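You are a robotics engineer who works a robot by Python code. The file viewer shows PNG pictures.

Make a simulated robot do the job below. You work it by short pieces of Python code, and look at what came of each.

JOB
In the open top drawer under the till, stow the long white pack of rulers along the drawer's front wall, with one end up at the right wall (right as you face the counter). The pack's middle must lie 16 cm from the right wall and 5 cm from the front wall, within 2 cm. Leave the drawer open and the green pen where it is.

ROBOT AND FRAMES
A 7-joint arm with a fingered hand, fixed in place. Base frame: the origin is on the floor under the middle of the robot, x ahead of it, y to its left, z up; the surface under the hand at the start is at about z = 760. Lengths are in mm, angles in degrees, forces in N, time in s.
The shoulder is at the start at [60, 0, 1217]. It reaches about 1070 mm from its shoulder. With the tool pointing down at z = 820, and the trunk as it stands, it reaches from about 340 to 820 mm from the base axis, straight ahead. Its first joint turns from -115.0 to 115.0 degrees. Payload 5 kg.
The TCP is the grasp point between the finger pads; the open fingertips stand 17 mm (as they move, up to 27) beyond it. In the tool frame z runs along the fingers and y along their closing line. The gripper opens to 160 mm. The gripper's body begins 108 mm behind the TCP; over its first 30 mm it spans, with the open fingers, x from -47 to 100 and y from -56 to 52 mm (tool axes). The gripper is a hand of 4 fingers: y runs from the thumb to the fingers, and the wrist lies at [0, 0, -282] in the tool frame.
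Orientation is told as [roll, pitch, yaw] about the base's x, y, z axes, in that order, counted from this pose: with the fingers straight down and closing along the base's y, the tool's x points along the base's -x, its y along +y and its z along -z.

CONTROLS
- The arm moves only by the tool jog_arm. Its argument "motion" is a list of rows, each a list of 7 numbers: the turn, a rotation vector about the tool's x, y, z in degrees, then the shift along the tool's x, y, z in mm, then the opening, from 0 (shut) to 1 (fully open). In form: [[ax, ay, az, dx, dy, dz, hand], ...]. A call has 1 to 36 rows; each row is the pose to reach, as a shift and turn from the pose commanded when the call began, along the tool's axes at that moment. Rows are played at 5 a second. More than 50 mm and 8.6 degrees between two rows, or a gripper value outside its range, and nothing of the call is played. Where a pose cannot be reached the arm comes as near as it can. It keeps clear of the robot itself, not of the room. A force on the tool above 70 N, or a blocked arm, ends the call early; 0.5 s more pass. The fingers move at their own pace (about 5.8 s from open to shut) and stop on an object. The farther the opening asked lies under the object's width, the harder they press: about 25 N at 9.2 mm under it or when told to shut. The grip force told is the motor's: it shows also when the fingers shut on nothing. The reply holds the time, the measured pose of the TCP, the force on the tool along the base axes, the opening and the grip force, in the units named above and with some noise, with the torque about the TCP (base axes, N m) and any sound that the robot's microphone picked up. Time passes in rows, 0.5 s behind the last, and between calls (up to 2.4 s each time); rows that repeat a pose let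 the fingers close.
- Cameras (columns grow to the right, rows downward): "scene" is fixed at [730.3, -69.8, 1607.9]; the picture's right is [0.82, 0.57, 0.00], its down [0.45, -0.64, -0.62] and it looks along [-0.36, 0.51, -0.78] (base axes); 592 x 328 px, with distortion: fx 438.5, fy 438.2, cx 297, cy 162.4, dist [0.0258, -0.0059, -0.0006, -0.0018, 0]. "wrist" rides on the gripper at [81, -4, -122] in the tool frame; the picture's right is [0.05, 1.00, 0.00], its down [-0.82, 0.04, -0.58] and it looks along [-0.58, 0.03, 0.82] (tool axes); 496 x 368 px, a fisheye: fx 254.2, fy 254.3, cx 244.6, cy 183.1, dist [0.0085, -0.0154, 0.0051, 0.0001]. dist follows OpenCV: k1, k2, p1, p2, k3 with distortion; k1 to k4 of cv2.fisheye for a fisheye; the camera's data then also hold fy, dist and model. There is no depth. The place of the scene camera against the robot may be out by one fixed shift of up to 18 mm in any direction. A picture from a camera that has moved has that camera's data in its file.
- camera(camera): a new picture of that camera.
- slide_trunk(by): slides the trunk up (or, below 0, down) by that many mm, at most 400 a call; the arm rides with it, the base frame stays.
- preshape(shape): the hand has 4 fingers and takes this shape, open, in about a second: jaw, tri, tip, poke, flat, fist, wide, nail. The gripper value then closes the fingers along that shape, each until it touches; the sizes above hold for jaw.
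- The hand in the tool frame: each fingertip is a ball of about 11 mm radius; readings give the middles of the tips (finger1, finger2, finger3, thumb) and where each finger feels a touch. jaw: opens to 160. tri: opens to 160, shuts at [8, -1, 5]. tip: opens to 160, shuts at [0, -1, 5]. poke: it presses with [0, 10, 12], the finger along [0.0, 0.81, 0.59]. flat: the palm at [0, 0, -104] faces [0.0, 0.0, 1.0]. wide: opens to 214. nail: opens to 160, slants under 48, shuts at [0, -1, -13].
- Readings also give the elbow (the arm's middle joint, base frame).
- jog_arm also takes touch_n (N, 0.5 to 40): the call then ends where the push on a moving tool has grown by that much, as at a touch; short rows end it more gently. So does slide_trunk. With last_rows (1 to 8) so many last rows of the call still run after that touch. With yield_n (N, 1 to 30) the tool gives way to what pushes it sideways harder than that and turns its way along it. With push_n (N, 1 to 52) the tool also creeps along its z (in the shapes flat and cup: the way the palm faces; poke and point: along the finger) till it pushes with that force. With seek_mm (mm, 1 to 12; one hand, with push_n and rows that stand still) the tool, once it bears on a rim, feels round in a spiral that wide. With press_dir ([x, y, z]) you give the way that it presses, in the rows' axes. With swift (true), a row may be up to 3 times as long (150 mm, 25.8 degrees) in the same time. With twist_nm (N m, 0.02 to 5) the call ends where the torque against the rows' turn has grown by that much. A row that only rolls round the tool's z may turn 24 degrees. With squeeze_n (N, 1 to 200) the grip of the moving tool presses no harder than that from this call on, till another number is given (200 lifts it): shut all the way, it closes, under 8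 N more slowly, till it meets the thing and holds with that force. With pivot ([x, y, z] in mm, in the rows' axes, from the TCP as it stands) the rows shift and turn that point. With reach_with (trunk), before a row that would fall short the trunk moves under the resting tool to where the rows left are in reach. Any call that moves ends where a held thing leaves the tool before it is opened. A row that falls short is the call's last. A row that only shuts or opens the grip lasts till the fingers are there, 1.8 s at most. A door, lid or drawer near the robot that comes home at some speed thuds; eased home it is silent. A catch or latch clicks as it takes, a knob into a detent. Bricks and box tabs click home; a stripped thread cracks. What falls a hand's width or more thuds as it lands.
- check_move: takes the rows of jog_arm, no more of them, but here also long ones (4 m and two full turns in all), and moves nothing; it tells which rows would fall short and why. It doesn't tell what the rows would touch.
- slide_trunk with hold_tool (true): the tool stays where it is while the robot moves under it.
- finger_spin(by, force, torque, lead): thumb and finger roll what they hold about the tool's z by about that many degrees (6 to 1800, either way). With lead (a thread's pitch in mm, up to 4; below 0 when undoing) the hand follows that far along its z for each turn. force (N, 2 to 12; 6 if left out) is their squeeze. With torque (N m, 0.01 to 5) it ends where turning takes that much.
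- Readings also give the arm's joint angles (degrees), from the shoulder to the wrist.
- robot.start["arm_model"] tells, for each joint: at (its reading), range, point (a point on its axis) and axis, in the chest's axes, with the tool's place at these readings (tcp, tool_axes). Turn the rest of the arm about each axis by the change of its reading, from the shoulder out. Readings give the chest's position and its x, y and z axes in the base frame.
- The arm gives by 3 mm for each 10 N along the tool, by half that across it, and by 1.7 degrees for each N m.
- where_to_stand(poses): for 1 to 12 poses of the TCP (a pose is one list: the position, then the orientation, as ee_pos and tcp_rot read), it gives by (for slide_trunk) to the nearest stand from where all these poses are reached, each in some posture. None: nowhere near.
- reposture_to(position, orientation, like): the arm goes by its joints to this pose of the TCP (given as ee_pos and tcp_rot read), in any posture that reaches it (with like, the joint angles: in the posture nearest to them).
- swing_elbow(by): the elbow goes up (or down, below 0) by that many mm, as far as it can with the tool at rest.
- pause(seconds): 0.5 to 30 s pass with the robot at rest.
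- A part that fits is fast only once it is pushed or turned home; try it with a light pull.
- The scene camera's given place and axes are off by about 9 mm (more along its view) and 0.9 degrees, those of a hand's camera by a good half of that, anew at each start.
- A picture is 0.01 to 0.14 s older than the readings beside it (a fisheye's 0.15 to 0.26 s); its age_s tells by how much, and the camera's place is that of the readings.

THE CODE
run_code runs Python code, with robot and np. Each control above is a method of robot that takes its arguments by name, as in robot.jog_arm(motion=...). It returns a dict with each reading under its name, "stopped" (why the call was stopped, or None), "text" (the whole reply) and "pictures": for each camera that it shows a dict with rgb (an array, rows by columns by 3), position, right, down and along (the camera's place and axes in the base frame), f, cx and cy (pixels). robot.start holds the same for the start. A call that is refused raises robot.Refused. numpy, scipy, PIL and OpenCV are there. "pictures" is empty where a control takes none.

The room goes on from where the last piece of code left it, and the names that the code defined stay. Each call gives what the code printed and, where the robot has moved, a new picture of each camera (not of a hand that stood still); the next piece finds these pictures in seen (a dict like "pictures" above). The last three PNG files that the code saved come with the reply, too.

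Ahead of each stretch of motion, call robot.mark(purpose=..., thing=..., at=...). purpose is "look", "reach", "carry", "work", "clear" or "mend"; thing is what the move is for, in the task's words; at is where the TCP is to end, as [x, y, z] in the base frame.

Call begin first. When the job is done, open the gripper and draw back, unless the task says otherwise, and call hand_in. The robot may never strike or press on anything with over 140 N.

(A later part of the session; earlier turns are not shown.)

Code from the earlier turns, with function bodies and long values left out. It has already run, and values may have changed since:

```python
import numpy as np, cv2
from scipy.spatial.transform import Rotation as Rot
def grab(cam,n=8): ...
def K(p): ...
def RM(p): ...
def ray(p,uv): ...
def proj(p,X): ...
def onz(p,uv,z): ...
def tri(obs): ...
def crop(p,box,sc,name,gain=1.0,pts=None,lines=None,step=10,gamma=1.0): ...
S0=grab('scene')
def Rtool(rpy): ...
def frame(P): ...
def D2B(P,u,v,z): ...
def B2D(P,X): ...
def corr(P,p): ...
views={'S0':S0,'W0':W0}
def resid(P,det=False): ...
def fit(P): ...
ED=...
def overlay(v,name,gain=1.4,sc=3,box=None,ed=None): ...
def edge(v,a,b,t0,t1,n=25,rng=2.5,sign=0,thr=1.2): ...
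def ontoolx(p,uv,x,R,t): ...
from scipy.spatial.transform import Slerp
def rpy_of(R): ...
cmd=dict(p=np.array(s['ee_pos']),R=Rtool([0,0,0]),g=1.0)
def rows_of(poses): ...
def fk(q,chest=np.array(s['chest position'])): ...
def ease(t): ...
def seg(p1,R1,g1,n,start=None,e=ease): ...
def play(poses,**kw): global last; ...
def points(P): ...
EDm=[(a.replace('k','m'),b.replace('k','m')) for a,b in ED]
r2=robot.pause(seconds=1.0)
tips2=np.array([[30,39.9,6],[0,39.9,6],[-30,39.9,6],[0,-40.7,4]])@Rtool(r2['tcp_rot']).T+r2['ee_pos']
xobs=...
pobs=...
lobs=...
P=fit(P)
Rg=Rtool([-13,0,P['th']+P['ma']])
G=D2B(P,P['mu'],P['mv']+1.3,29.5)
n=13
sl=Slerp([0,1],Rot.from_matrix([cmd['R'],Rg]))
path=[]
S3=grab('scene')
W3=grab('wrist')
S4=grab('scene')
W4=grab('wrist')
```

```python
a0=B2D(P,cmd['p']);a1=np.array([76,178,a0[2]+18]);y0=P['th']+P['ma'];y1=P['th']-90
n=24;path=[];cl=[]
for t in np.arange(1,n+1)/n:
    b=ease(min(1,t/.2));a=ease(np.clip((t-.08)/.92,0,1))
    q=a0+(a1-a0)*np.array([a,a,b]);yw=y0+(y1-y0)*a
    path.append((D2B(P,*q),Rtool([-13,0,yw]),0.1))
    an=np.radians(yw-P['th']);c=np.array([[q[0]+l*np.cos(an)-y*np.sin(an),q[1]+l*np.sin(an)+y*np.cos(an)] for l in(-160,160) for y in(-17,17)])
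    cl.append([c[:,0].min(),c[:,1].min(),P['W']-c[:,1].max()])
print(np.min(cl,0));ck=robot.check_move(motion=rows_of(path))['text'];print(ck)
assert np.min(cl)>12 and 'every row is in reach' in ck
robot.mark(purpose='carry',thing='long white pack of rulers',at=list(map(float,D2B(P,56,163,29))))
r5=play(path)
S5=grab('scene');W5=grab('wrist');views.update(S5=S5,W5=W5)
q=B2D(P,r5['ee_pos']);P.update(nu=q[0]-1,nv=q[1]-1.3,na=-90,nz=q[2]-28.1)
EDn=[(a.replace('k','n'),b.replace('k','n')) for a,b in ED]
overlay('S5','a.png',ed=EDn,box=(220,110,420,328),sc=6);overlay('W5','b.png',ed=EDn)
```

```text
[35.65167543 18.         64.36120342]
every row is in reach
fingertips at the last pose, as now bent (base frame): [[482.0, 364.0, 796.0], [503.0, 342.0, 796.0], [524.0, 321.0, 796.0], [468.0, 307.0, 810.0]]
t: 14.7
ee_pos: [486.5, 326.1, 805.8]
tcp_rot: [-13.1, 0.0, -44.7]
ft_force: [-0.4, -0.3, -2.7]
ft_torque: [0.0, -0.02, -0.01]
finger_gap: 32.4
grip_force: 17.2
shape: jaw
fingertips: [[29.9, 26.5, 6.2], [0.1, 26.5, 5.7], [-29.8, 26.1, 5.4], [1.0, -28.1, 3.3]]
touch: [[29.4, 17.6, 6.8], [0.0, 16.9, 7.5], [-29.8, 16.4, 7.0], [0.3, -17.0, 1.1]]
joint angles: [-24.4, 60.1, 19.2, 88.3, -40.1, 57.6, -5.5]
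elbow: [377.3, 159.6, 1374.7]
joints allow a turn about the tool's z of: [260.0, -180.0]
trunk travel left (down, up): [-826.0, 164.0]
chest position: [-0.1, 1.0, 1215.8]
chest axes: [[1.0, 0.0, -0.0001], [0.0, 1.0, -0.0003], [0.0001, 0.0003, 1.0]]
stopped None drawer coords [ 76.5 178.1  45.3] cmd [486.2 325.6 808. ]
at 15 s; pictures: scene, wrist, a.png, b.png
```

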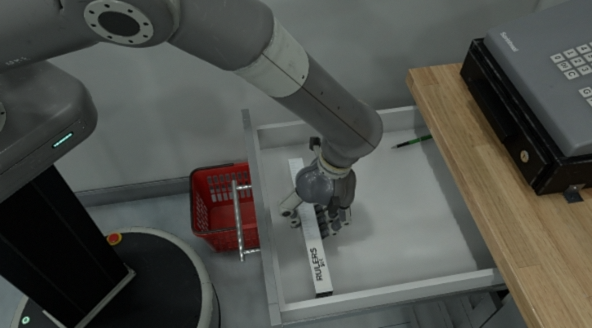

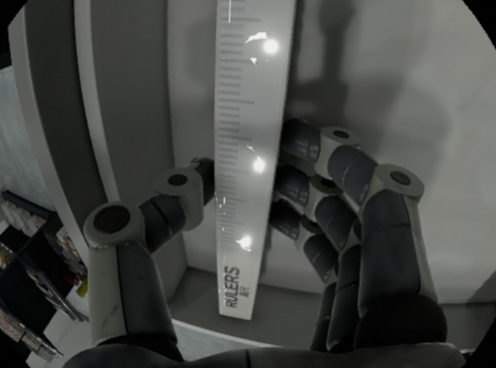

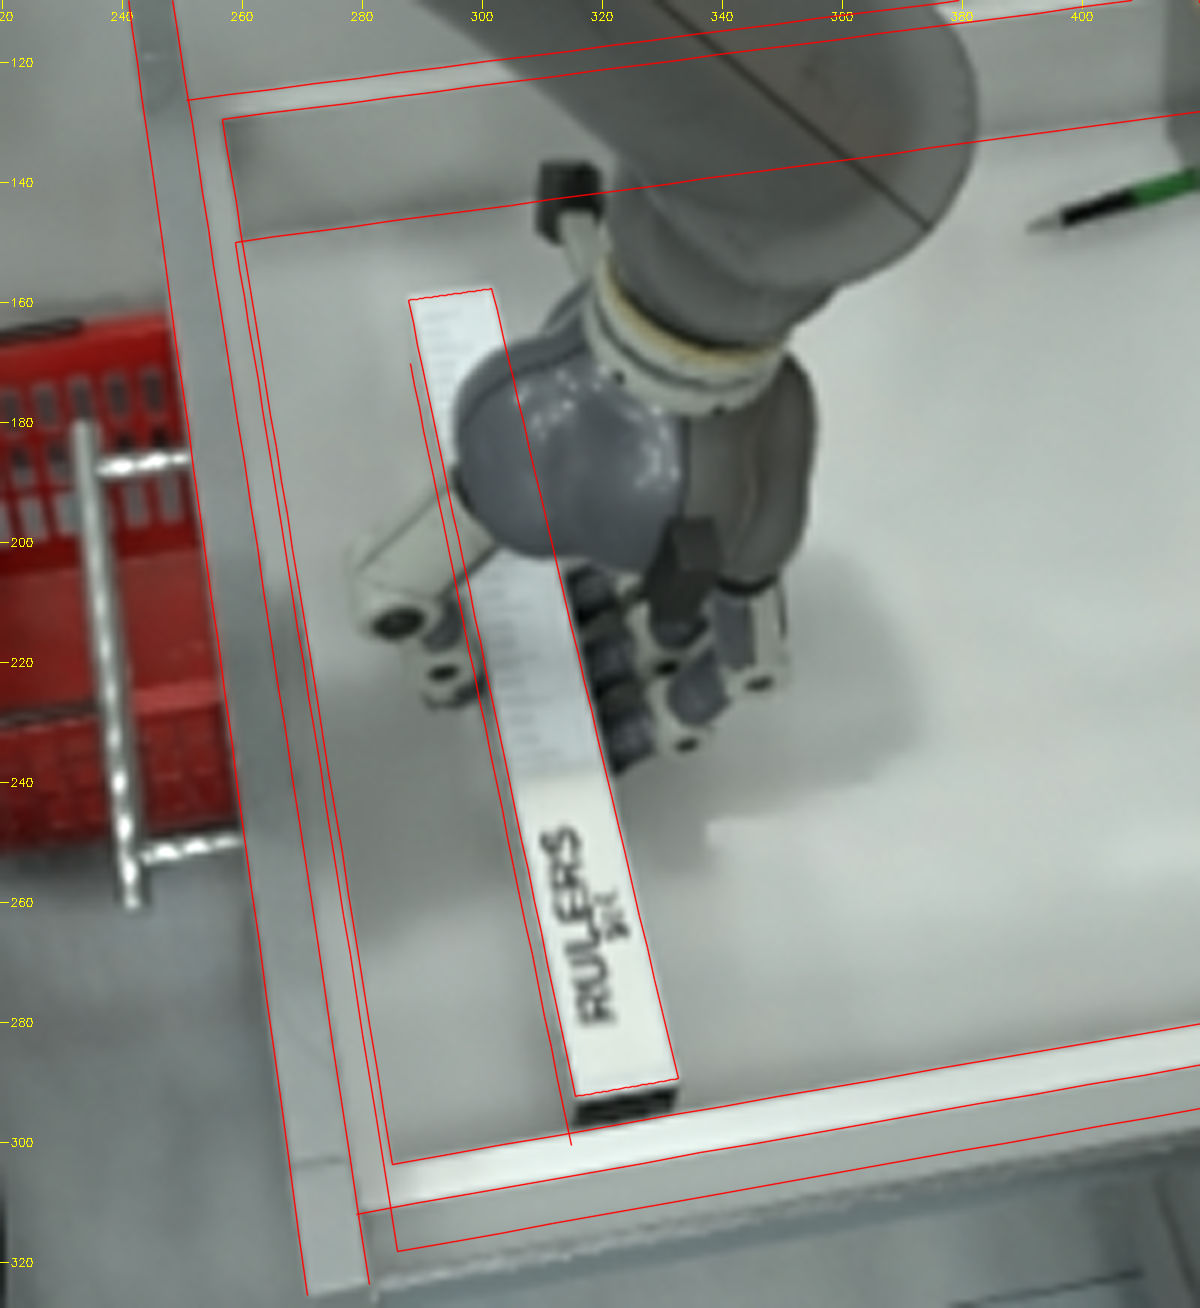

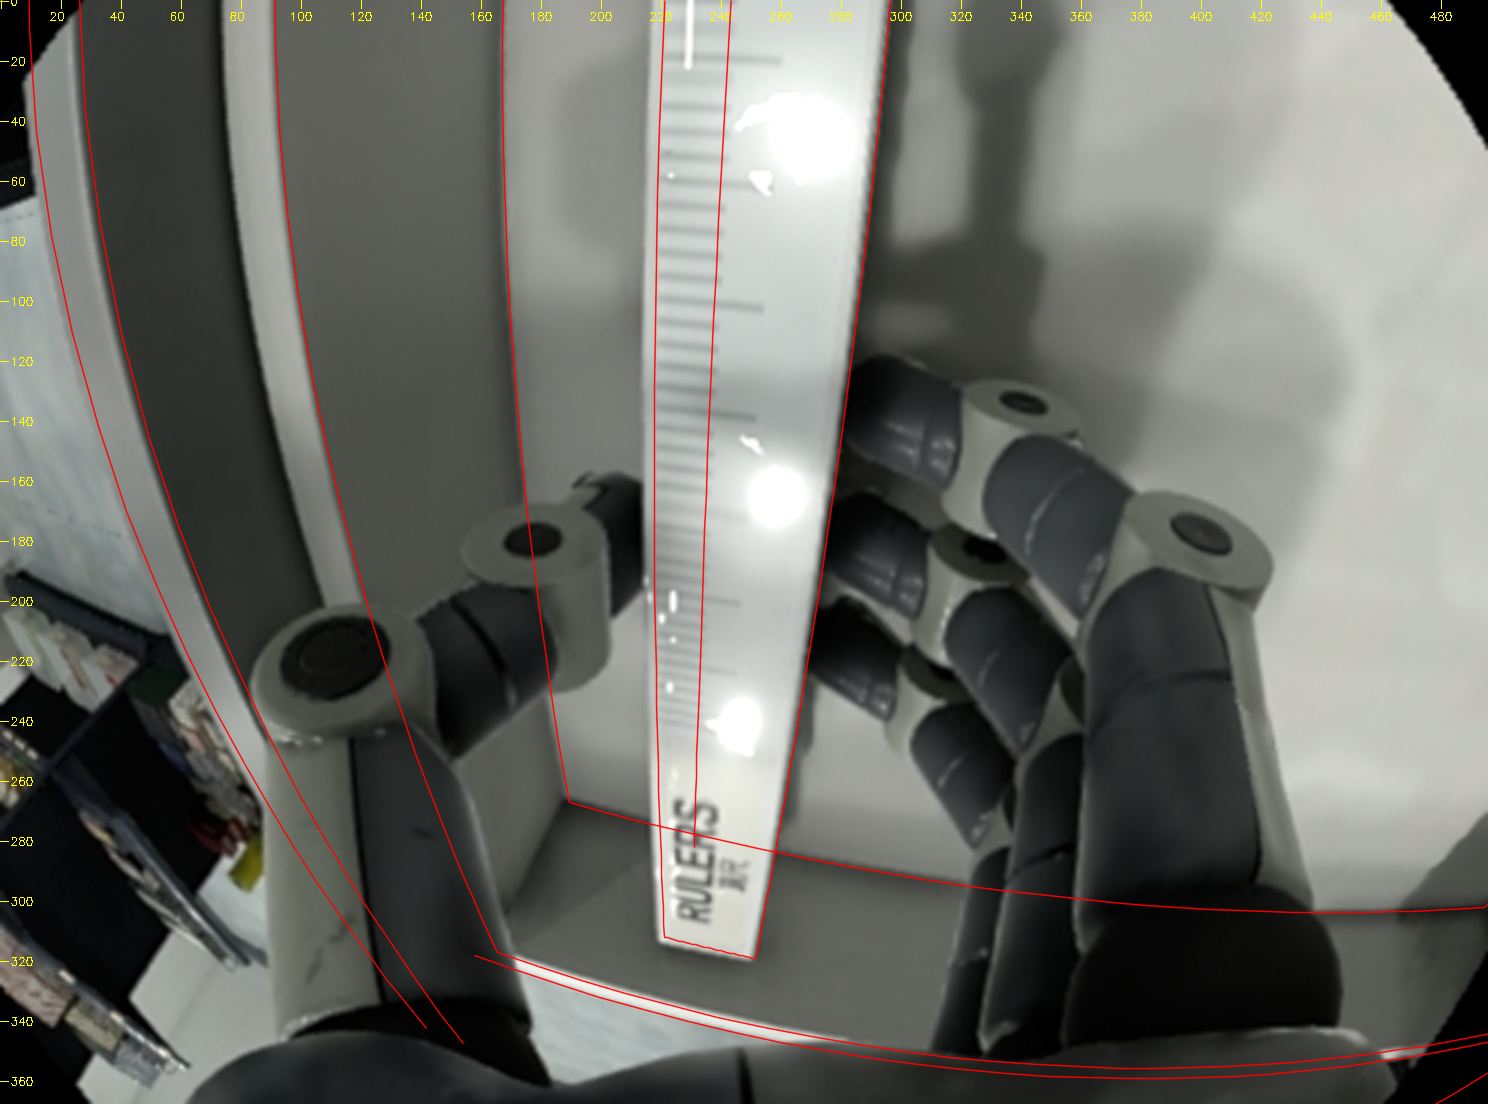

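```python
Wc=corr(P,W5);Sc=corr(P,S5);R5=Rtool(r5['tcp_rot']);p5=np.array(r5['ee_pos'])
for x in(13,15):
    A=[ontoolx(Wc,uv,x,R5,p5) for uv in[(177.3,179.3),(111.3,218.3),(83,228),(153.5,183)]]+[ontoolx(Sc,uv,-x,R5,p5) for uv in[(293.3,221.8),(286,213.3),(279,213.5),(287.7,222.5)]]
    print(x,[a.round(1) for a in A]);print('  rel',[(B2D(P,p5+R5@a)-B2D(P,p5)).round(1)[[0,2]] for a in A])
crop(S5,(255,185,330,245),16,'a.png',1.5,step=5,gamma=1.6)
```

```text
13 [array([ 13. , -39.7, -19.9]), array([ 13. , -64.2, -52.7]), array([ 13. , -76. , -60.8]), array([ 13. , -51.8, -24.2]), array([-13. , -37.8, -15.9]), array([-13. , -60. , -48.6]), array([-13. , -74.2, -48.6]), array([-13. , -49.1, -14. ])]
  rel [array([-34.2,  28.4]), array([-50.6,  65.9]), array([-60.3,  76.4]), array([-45. ,  35.3]), array([-33.2,  24.1]), array([-47.4,  60.9]), array([-61.2,  64.2]), array([-44.7,  24.8])]
15 [array([ 15. , -38.9, -22.8]), array([ 15. , -62.7, -54.7]), array([ 15. , -74.2, -62.5]), array([ 15. , -50.6, -27. ]), array([-15. , -38.9, -19.2]), array([-15. , -61. , -51.7]), array([-15. , -75.1, -51.8]), array([-15. , -50.2, -17.3])]
  rel [array([-32.8,  31. ]), array([-48.7,  67.5]), array([-58.1,  77.7]), array([-43.2,  37.7]), array([-33.5,  27.5]), array([-47.7,  64.2]), array([-61.4,  67.4]), array([-44.9,  28.2])]
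at 15 s; pictures: a.png
```

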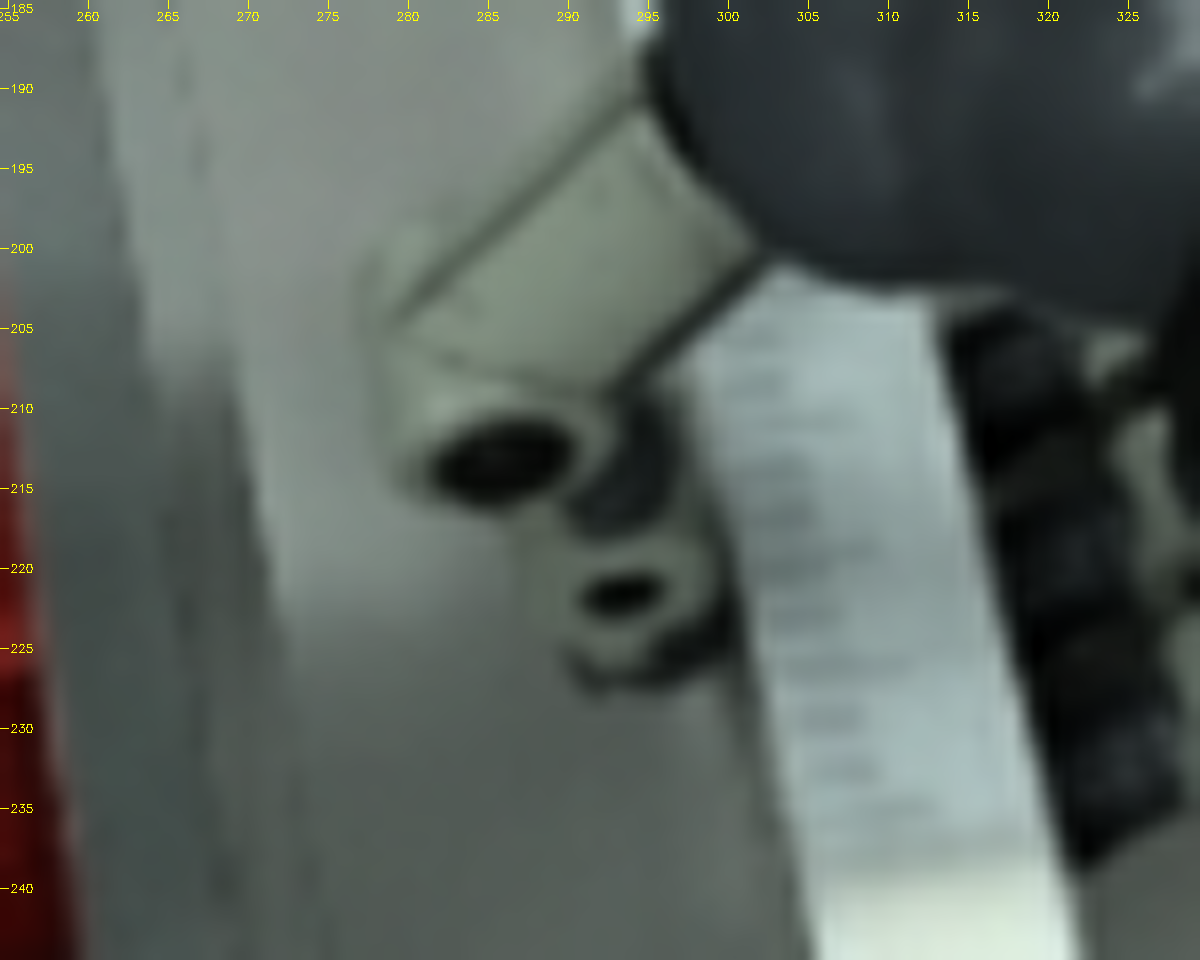

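```python
a0=B2D(P,cmd['p']);a1=np.array([57.5,163,29.0]);n=10;path=[]
for t in np.arange(1,n+1)/n:
    a=ease(min(1,t/.7));b=ease(np.clip((t-.2)/.8,0,1))
    path.append((D2B(P,*(a0+(a1-a0)*np.array([a,a,b]))),cmd['R'],0.1))
robot.mark(purpose='carry',thing='long white pack of rulers',at=list(map(float,path[-1][0])))
r6=play(path,touch_n=5)
S6=grab('scene');W6=grab('wrist');views.update(S6=S6,W6=W6)
q=B2D(P,r6['ee_pos']);P.update(nu=q[0]-1.5,nv=q[1]-1.3,na=-90,nz=0)
overlay('S6','a.png',ed=EDn,box=(220,110,420,328),sc=6);overlay('W6','b.png',ed=EDn)
```

```text
t: 16.9
ee_pos: [483.0, 303.5, 788.4]
tcp_rot: [-13.2, 0.0, -44.7]
ft_force: [-0.2, 0.0, -1.3]
ft_torque: [0.0, 0.0, 0.01]
finger_gap: 32.4
grip_force: 17.9
shape: jaw
fingertips: [[29.9, 26.5, 6.2], [0.1, 26.5, 5.7], [-29.8, 26.1, 5.4], [1.0, -28.1, 3.3]]
touch: [[30.7, 17.0, 7.2], [0.8, 17.2, 7.0], [-30.6, 16.5, 7.5], [1.4, -16.4, 0.6]]
joint angles: [-23.0, 60.6, 18.3, 91.1, -40.1, 53.7, -4.6]
elbow: [381.4, 151.0, 1371.8]
joints allow a turn about the tool's z of: [260.0, -180.0]
trunk travel left (down, up): [-826.0, 164.0]
chest position: [-0.0, 1.0, 1215.8]
chest axes: [[1.0, 0.0, -0.0002], [0.0, 1.0, -0.0004], [0.0002, 0.0004, 1.0]]
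stopped None drawer coords [ 58.  164.7  27.9] cmd [483.8 301.9 789.5]
at 17 s; pictures: scene, wrist, a.png, b.png
```

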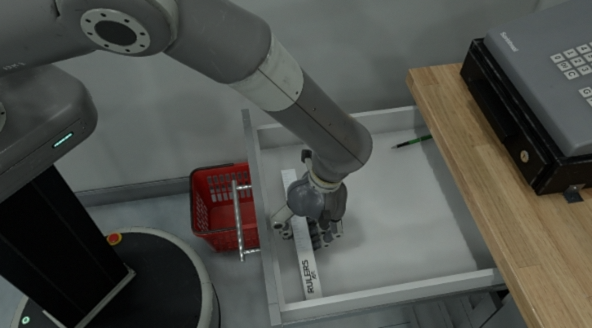

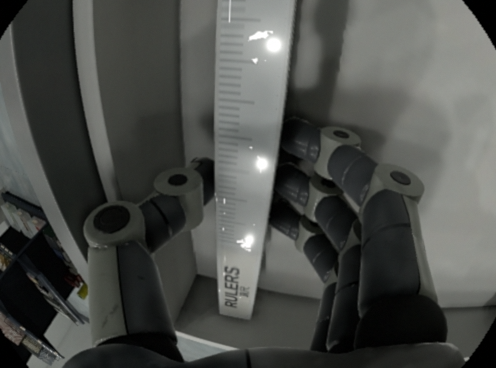

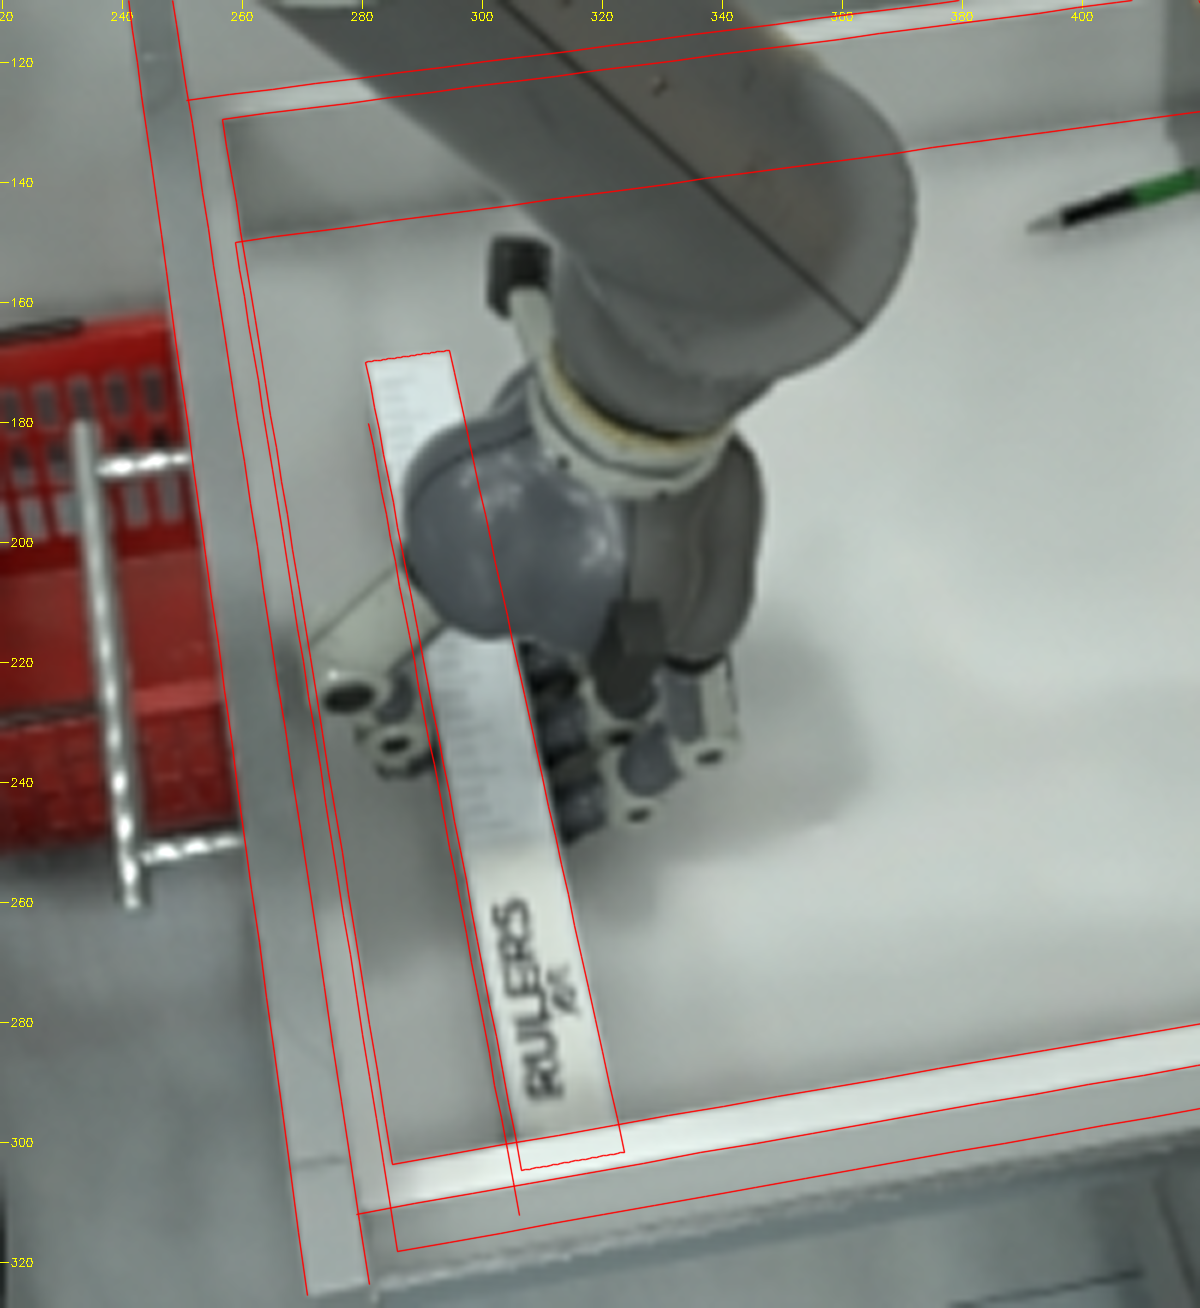

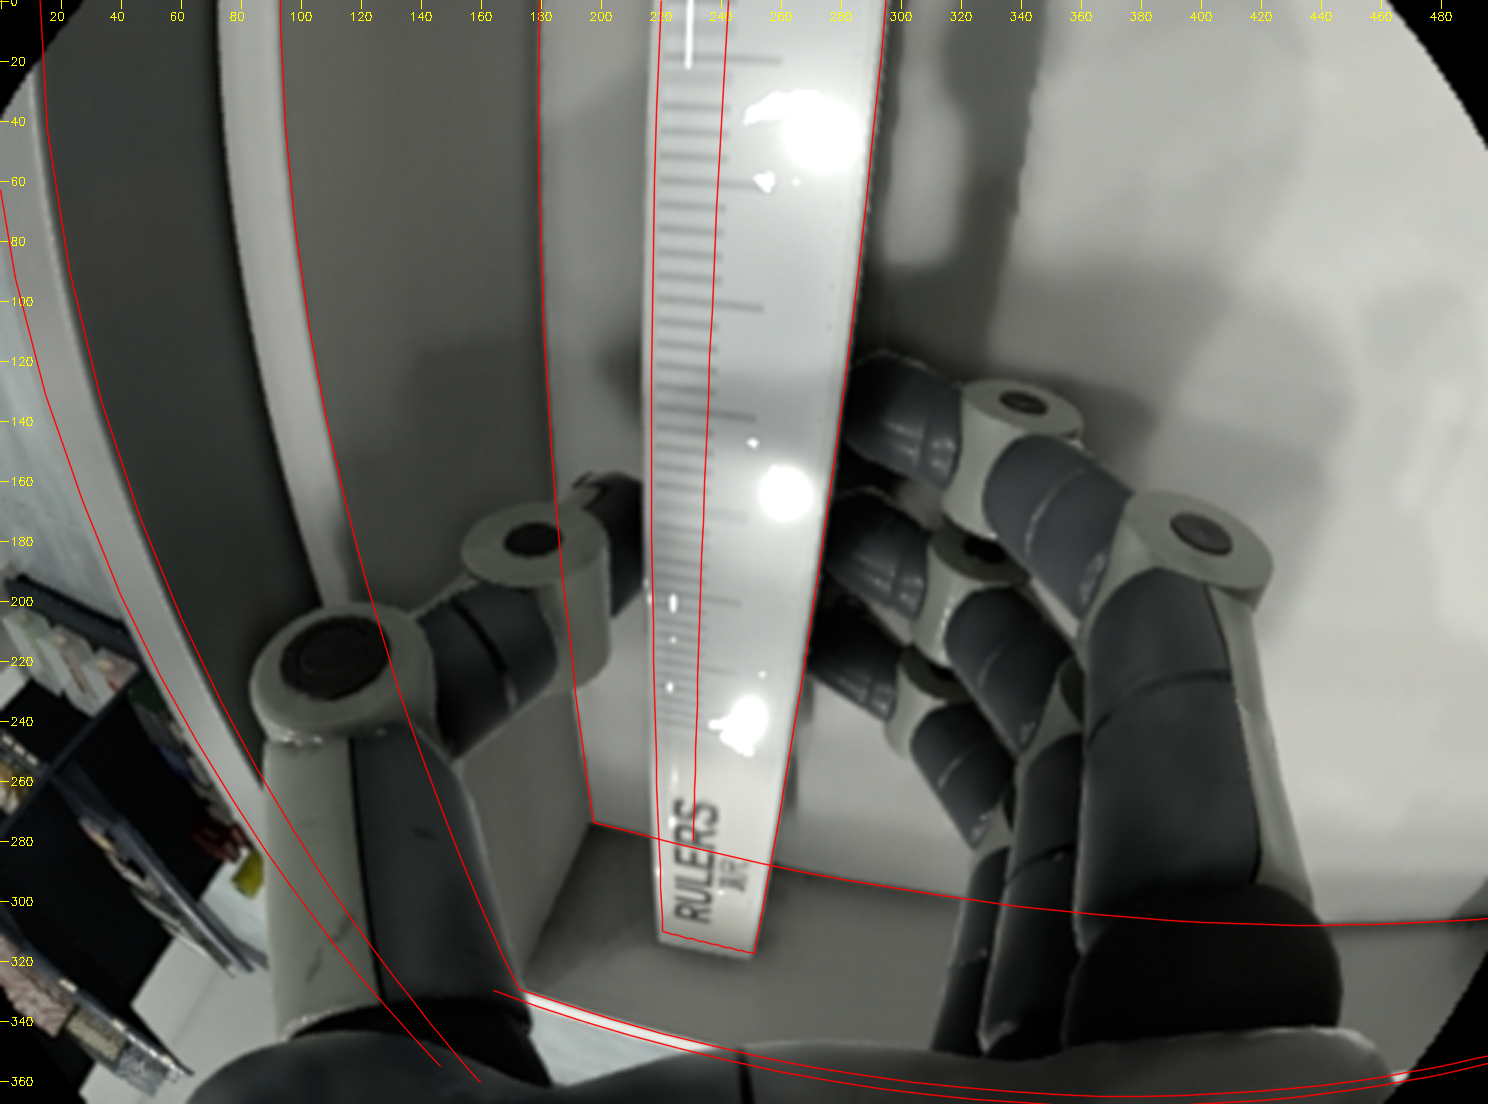

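```python
pe=D2B(P,57.5,161,27.8)
r7=play([(pe,cmd['R'],0.1)]*2)
if r7['ft_force'][2]>-0.8 and np.hypot(*r7['ft_force'][:2])<4:
    robot.mark(purpose='clear',thing='long white pack of rulers',at=list(map(float,D2B(P,110,175,220))))
    r8=play([(pe,cmd['R'],37/160),(D2B(P,59.5,161,28.8),cmd['R'],42/160)])
```

```text
t: 17.4
ee_pos: [483.4, 300.8, 787.8]
tcp_rot: [-13.1, 0.0, -44.7]
ft_force: [-0.3, 0.5, -0.4]
ft_torque: [0.02, -0.04, -0.03]
finger_gap: 32.4
grip_force: 17.9
shape: jaw
fingertips: [[29.9, 26.5, 6.2], [0.1, 26.5, 5.7], [-30.6, 24.6, 5.8], [1.0, -28.1, 3.3]]
touch: [[30.6, 17.3, 7.0], [0.3, 17.0, 6.7], [-29.6, 16.8, 6.4], [-0.1, -18.2, 0.4]]
joint angles: [-22.9, 60.7, 18.3, 91.1, -40.1, 53.6, -4.7]
elbow: [383.9, 149.7, 1373.7]
joints allow a turn about the tool's z of: [260.0, -180.0]
trunk travel left (down, up): [-826.0, 164.0]
chest position: [-0.1, 0.8, 1215.8]
chest axes: [[1.0, 0.0, -0.0002], [0.0, 1.0, -0.0002], [0.0002, 0.0002, 1.0]]
stopped None drawer coords [ 56.4 162.5  27.3] cmd [485.2 300.5 788.3]
t: 18.6
ee_pos: [485.5, 301.7, 788.1]
tcp_rot: [-13.2, 0.0, -44.7]
ft_force: [0.4, 0.0, 0.3]
ft_torque: [-0.05, 0.03, -0.01]
finger_gap: 42.6
grip_force: 0.0
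shape: jaw
fingertips: [[30.3, 29.1, 6.5], [-0.3, 29.9, 6.5], [-29.9, 30.5, 6.5], [0.2, -31.6, 2.9]]
touch: [-, -, -, [-0.1, -67.3, -33.0]]
joint angles: [-23.0, 60.9, 18.3, 90.6, -40.1, 54.0, -5.0]
elbow: [383.0, 153.3, 1373.4]
joints allow a turn about the tool's z of: [260.0, -180.0]
trunk travel left (down, up): [-826.0, 164.0]
chest position: [-0.2, 0.8, 1215.8]
chest axes: [[1.0, 0.0, -0.0001], [0.0, 1.0, -0.0002], [0.0001, 0.0002, 1.0]]
stopped None drawer coords [ 58.5 161.7  27.6] cmd [486.6 301.9 789.3]
at 19 s; pictures: scene, wrist
```

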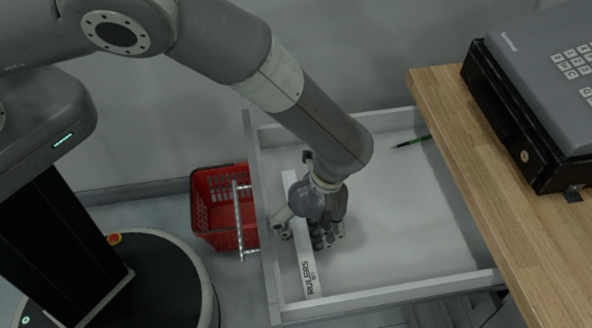

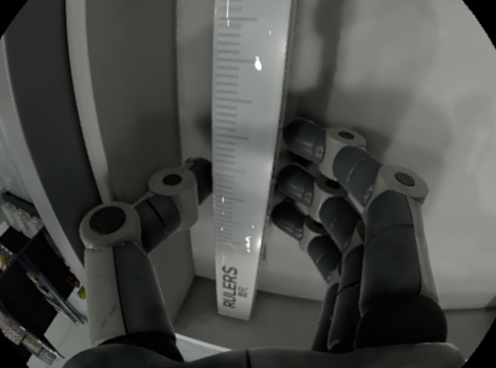

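```python
a0=B2D(P,cmd['p']);a1=np.array([140,175,240.]);n=20;path=[];gg=42.
for t in np.arange(1,n+1)/n:
    b=ease(t);z=a0[2]+(a1[2]-a0[2])*b;a=ease(np.clip((z-55)/(a1[2]-55),0,1))
    if z>95: gg+=5.5
    path.append((D2B(P,*(a0+(a1-a0)*np.array([a,a,b]))),Rtool([-13*(1-a),0,P['th']-90]),gg/160))
robot.mark(purpose='clear',thing='long white pack of rulers',at=list(map(float,path[-1][0])))
r9=play(path)
S9=grab('scene');W9=grab('wrist');views.update(S9=S9,W9=W9)
P.update(nu=55,nv=161)
overlay('S9','a.png',ed=EDn);overlay('W9','b.png',ed=EDn);crop(W9,(130,0,290,240),6,'c.png',1.4)
```

```text
t: 23.1
ee_pos: [534.4, 368.9, 998.2]
tcp_rot: [-0.3, -0.1, -44.7]
ft_force: [0.4, 0.4, -0.5]
ft_torque: [0.01, -0.01, -0.01]
finger_gap: 109.9
grip_force: 0.1
shape: jaw
fingertips: [[29.5, 67.5, 6.6], [-1.0, 66.5, 6.5], [-30.3, 67.2, 6.9], [-0.4, -69.2, 3.6]]
joint angles: [-21.0, 40.5, 23.9, 90.5, -36.2, 62.5, -10.7]
elbow: [315.1, 114.7, 1485.3]
joints allow a turn about the tool's z of: [280.0, -170.0]
trunk travel left (down, up): [-826.0, 164.0]
chest position: [-0.2, 0.8, 1215.8]
chest axes: [[1.0, 0.0, 0.0], [0.0, 1.0, -0.0002], [0.0, 0.0002, 1.0]]
stopped None drawer coords [140.7 174.3 237.7] cmd [ 533.5  368.9 1000.5]
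at 23 s; pictures: scene, wrist, a.png, b.png, c.png
```

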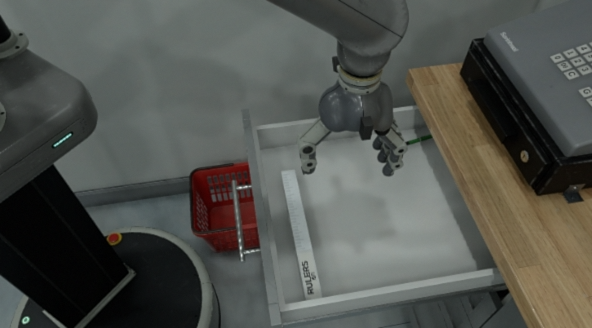

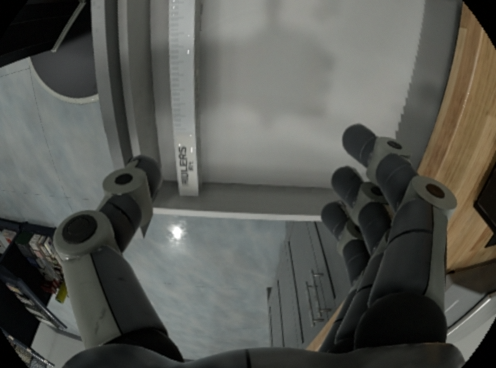

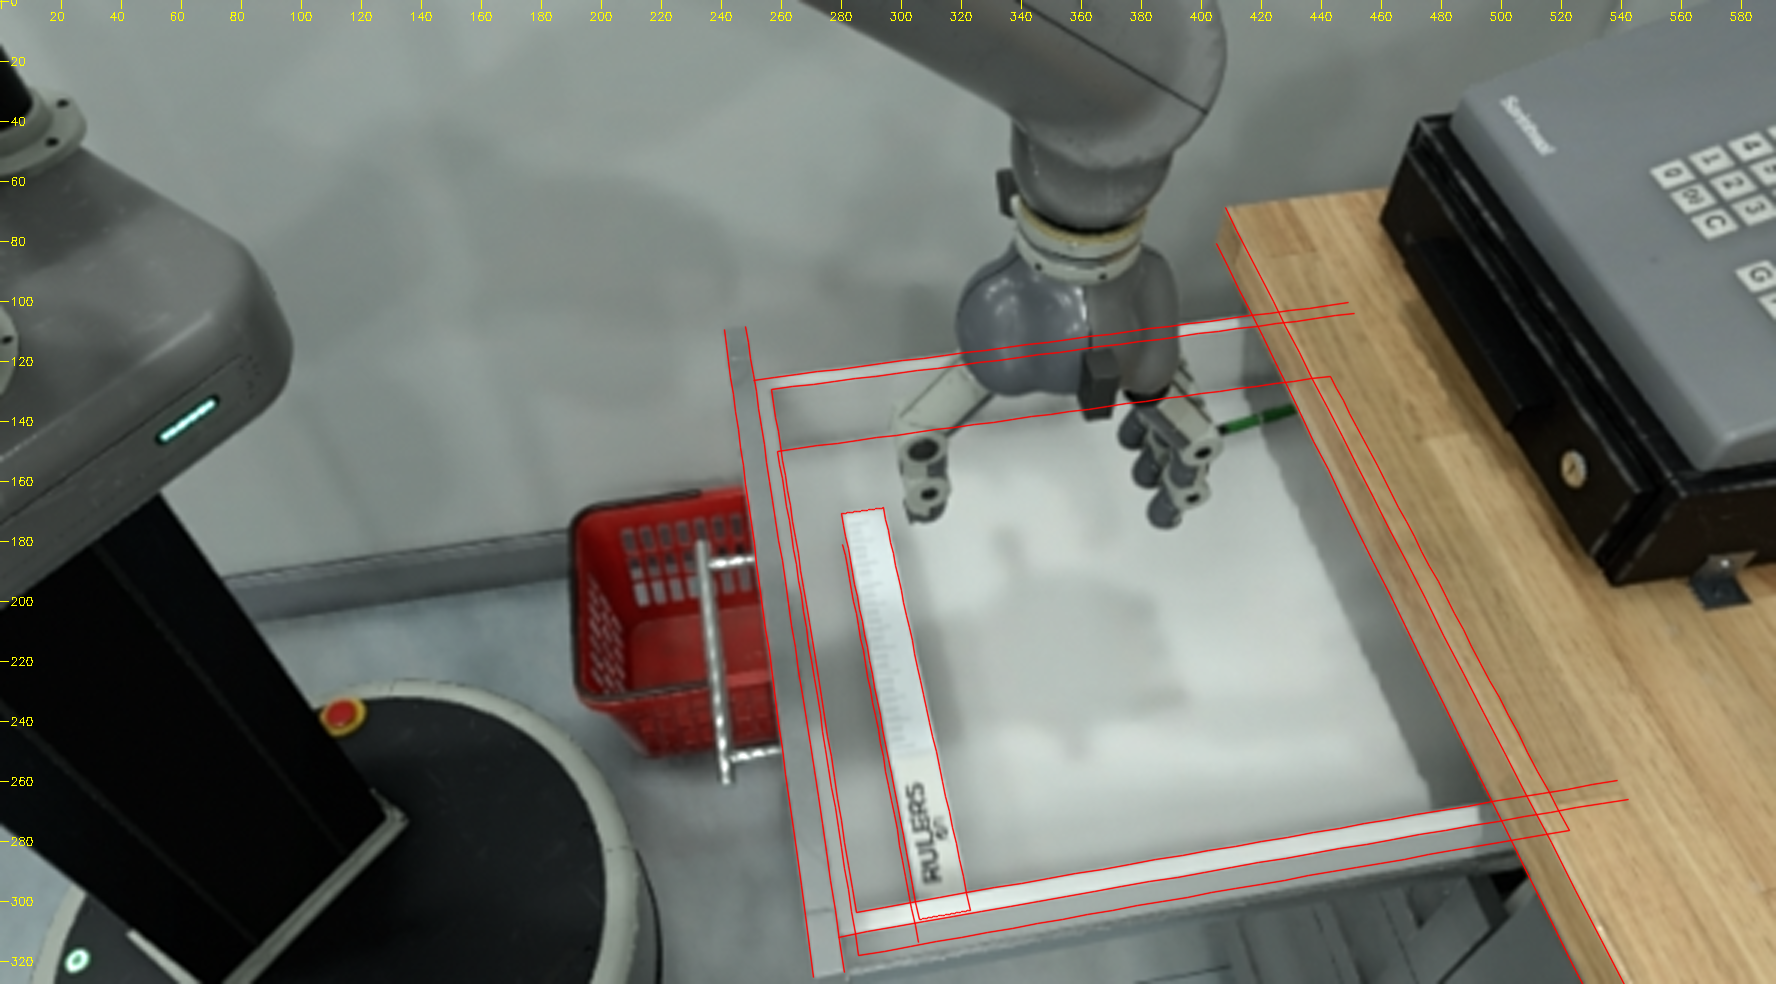

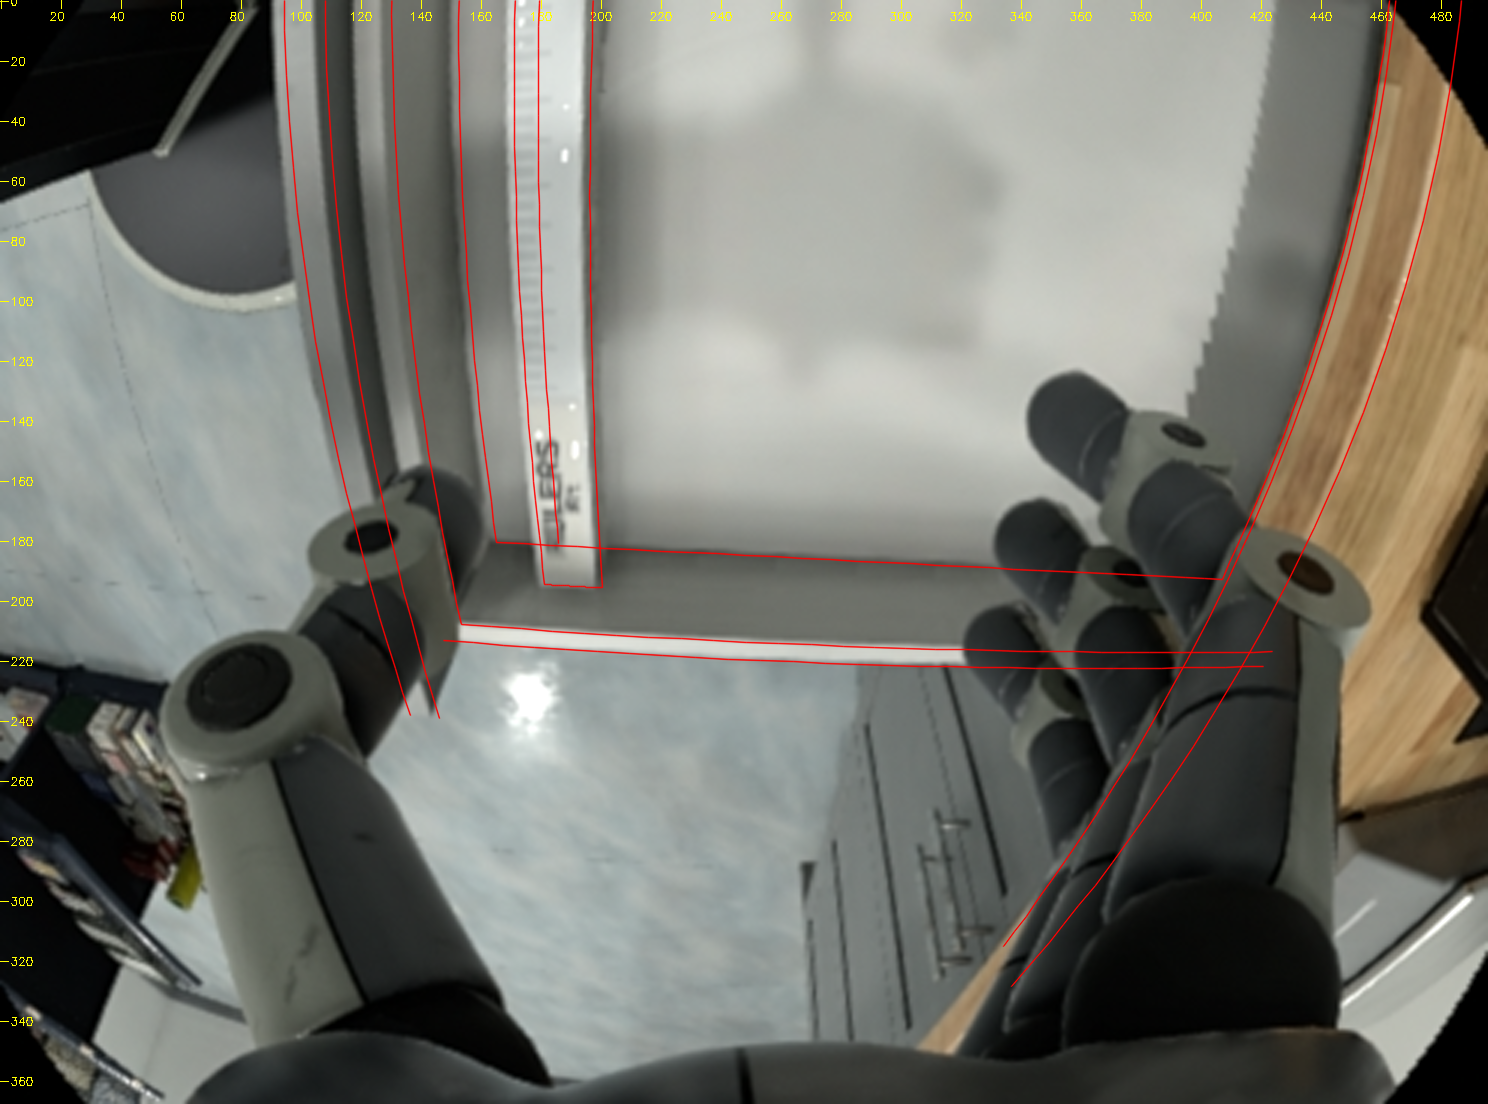

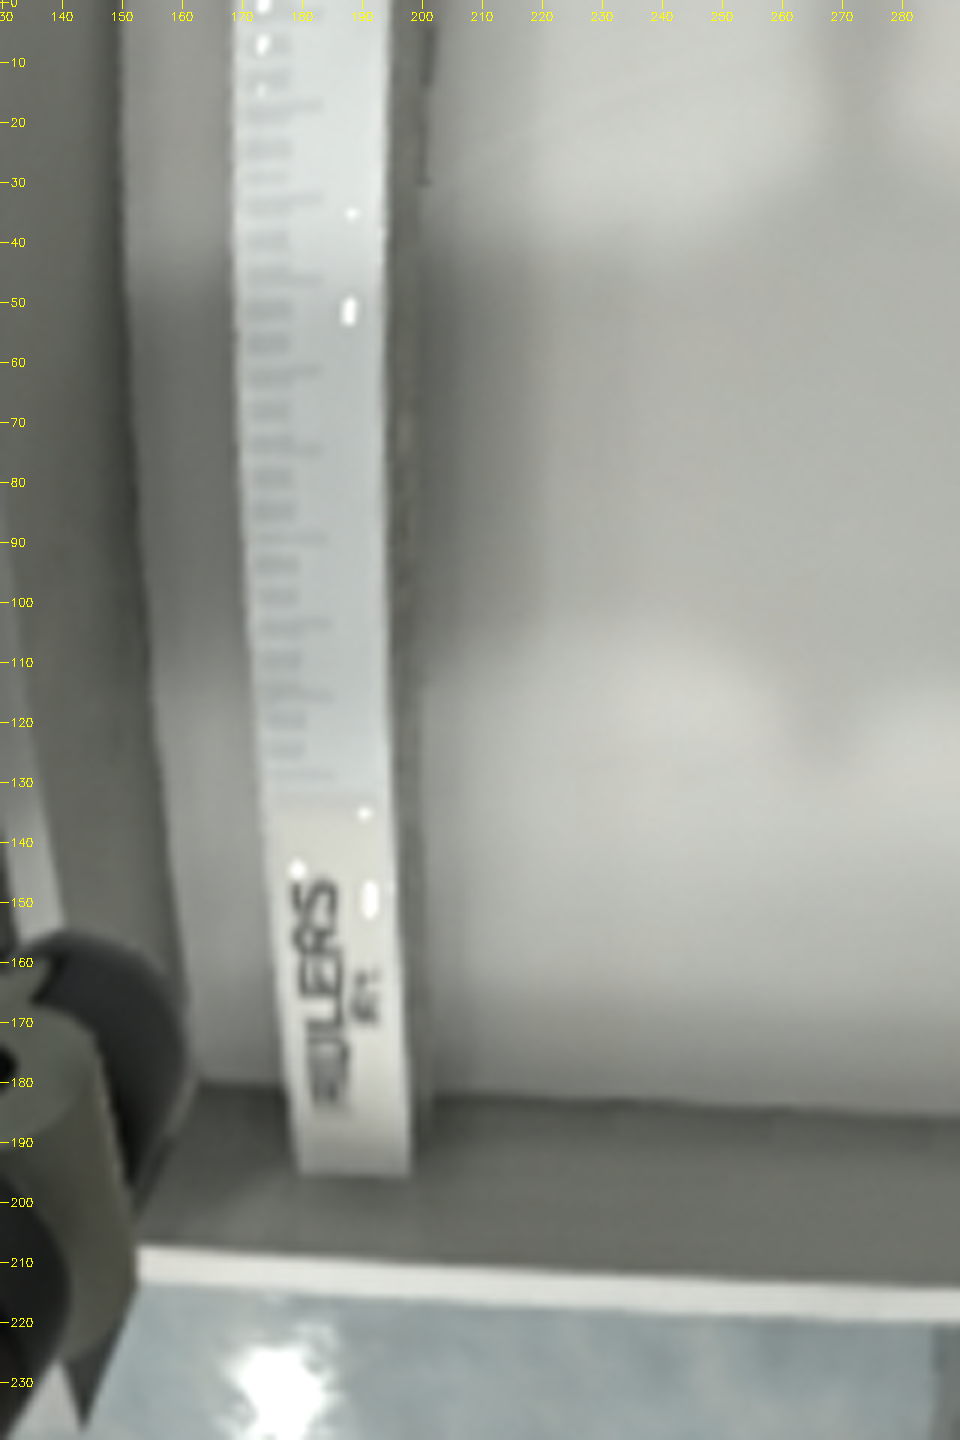

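```python
for v,es in[('S9',[('ntNL','ntFL',.1,.85,'h'),('ntNR','ntFR',.1,.85,'h'),('ntNL','ntNR',.25,.75,'h'),('iFR','iBR',.2,.7,'H'),('poR','poL',.05,.6,'Hf')]),('S0',[('poR','poL',.05,.6,'Hf')]),
            ('W9',[('ntNL','ntFL',.3,.9,'h'),('ntNR','ntFR',.3,.9,'h'),('ntFL','ntFR',.3,.8,'h'),('iFR','iFL',.25,.55,'H'),('iFR','iBR',.05,.5,'H')])]:
    for a,b,t0,t1,hk in es:
        e=edge(v,a,b,t0,t1,rng=4 if v=='W9' else 2)
        if e: print(v,a,b,np.median(B2D(P,onz(corr(P,views[v]),e[0][3],P['z0']+P[hk])),0).round(1))
def pen(p):
    a=p['rgb'][128:150,410:432];m=(a[...,1]>a[...,0]*1.4)&(a[...,1]>a[...,2]*1.4);return np.argwhere(m).mean(0).round(2)
print(pen(S0),pen(S9))
```

```text
S9 ntNL ntFL [ 72.1 169.   40.1]
S9 ntNR ntFR [ 39.8 169.   40.1]
S9 ntNL ntNR [ 55.  319.5  40.1]
S9 iFR iBR [218.   -0.4  75.7]
S9 poR poL [-30.3 122.8 105.3]
S0 poR poL [-30.3 134.5 105.3]
W9 ntNL ntFL [ 67.7 125.   40.1]
W9 ntNR ntFR [ 35.5 136.9  40.1]
W9 ntFL ntFR [53.2  0.6 40.1]
W9 iFR iFL [ -4.9 161.2  75.7]
W9 iFR iBR [137.8   1.3  75.7]
[10.9  10.46] [10.92 10.49]
at 23 s; pictures: none, as the robot has not moved
```

Request:
hand_in()

```text
Handed in.
```

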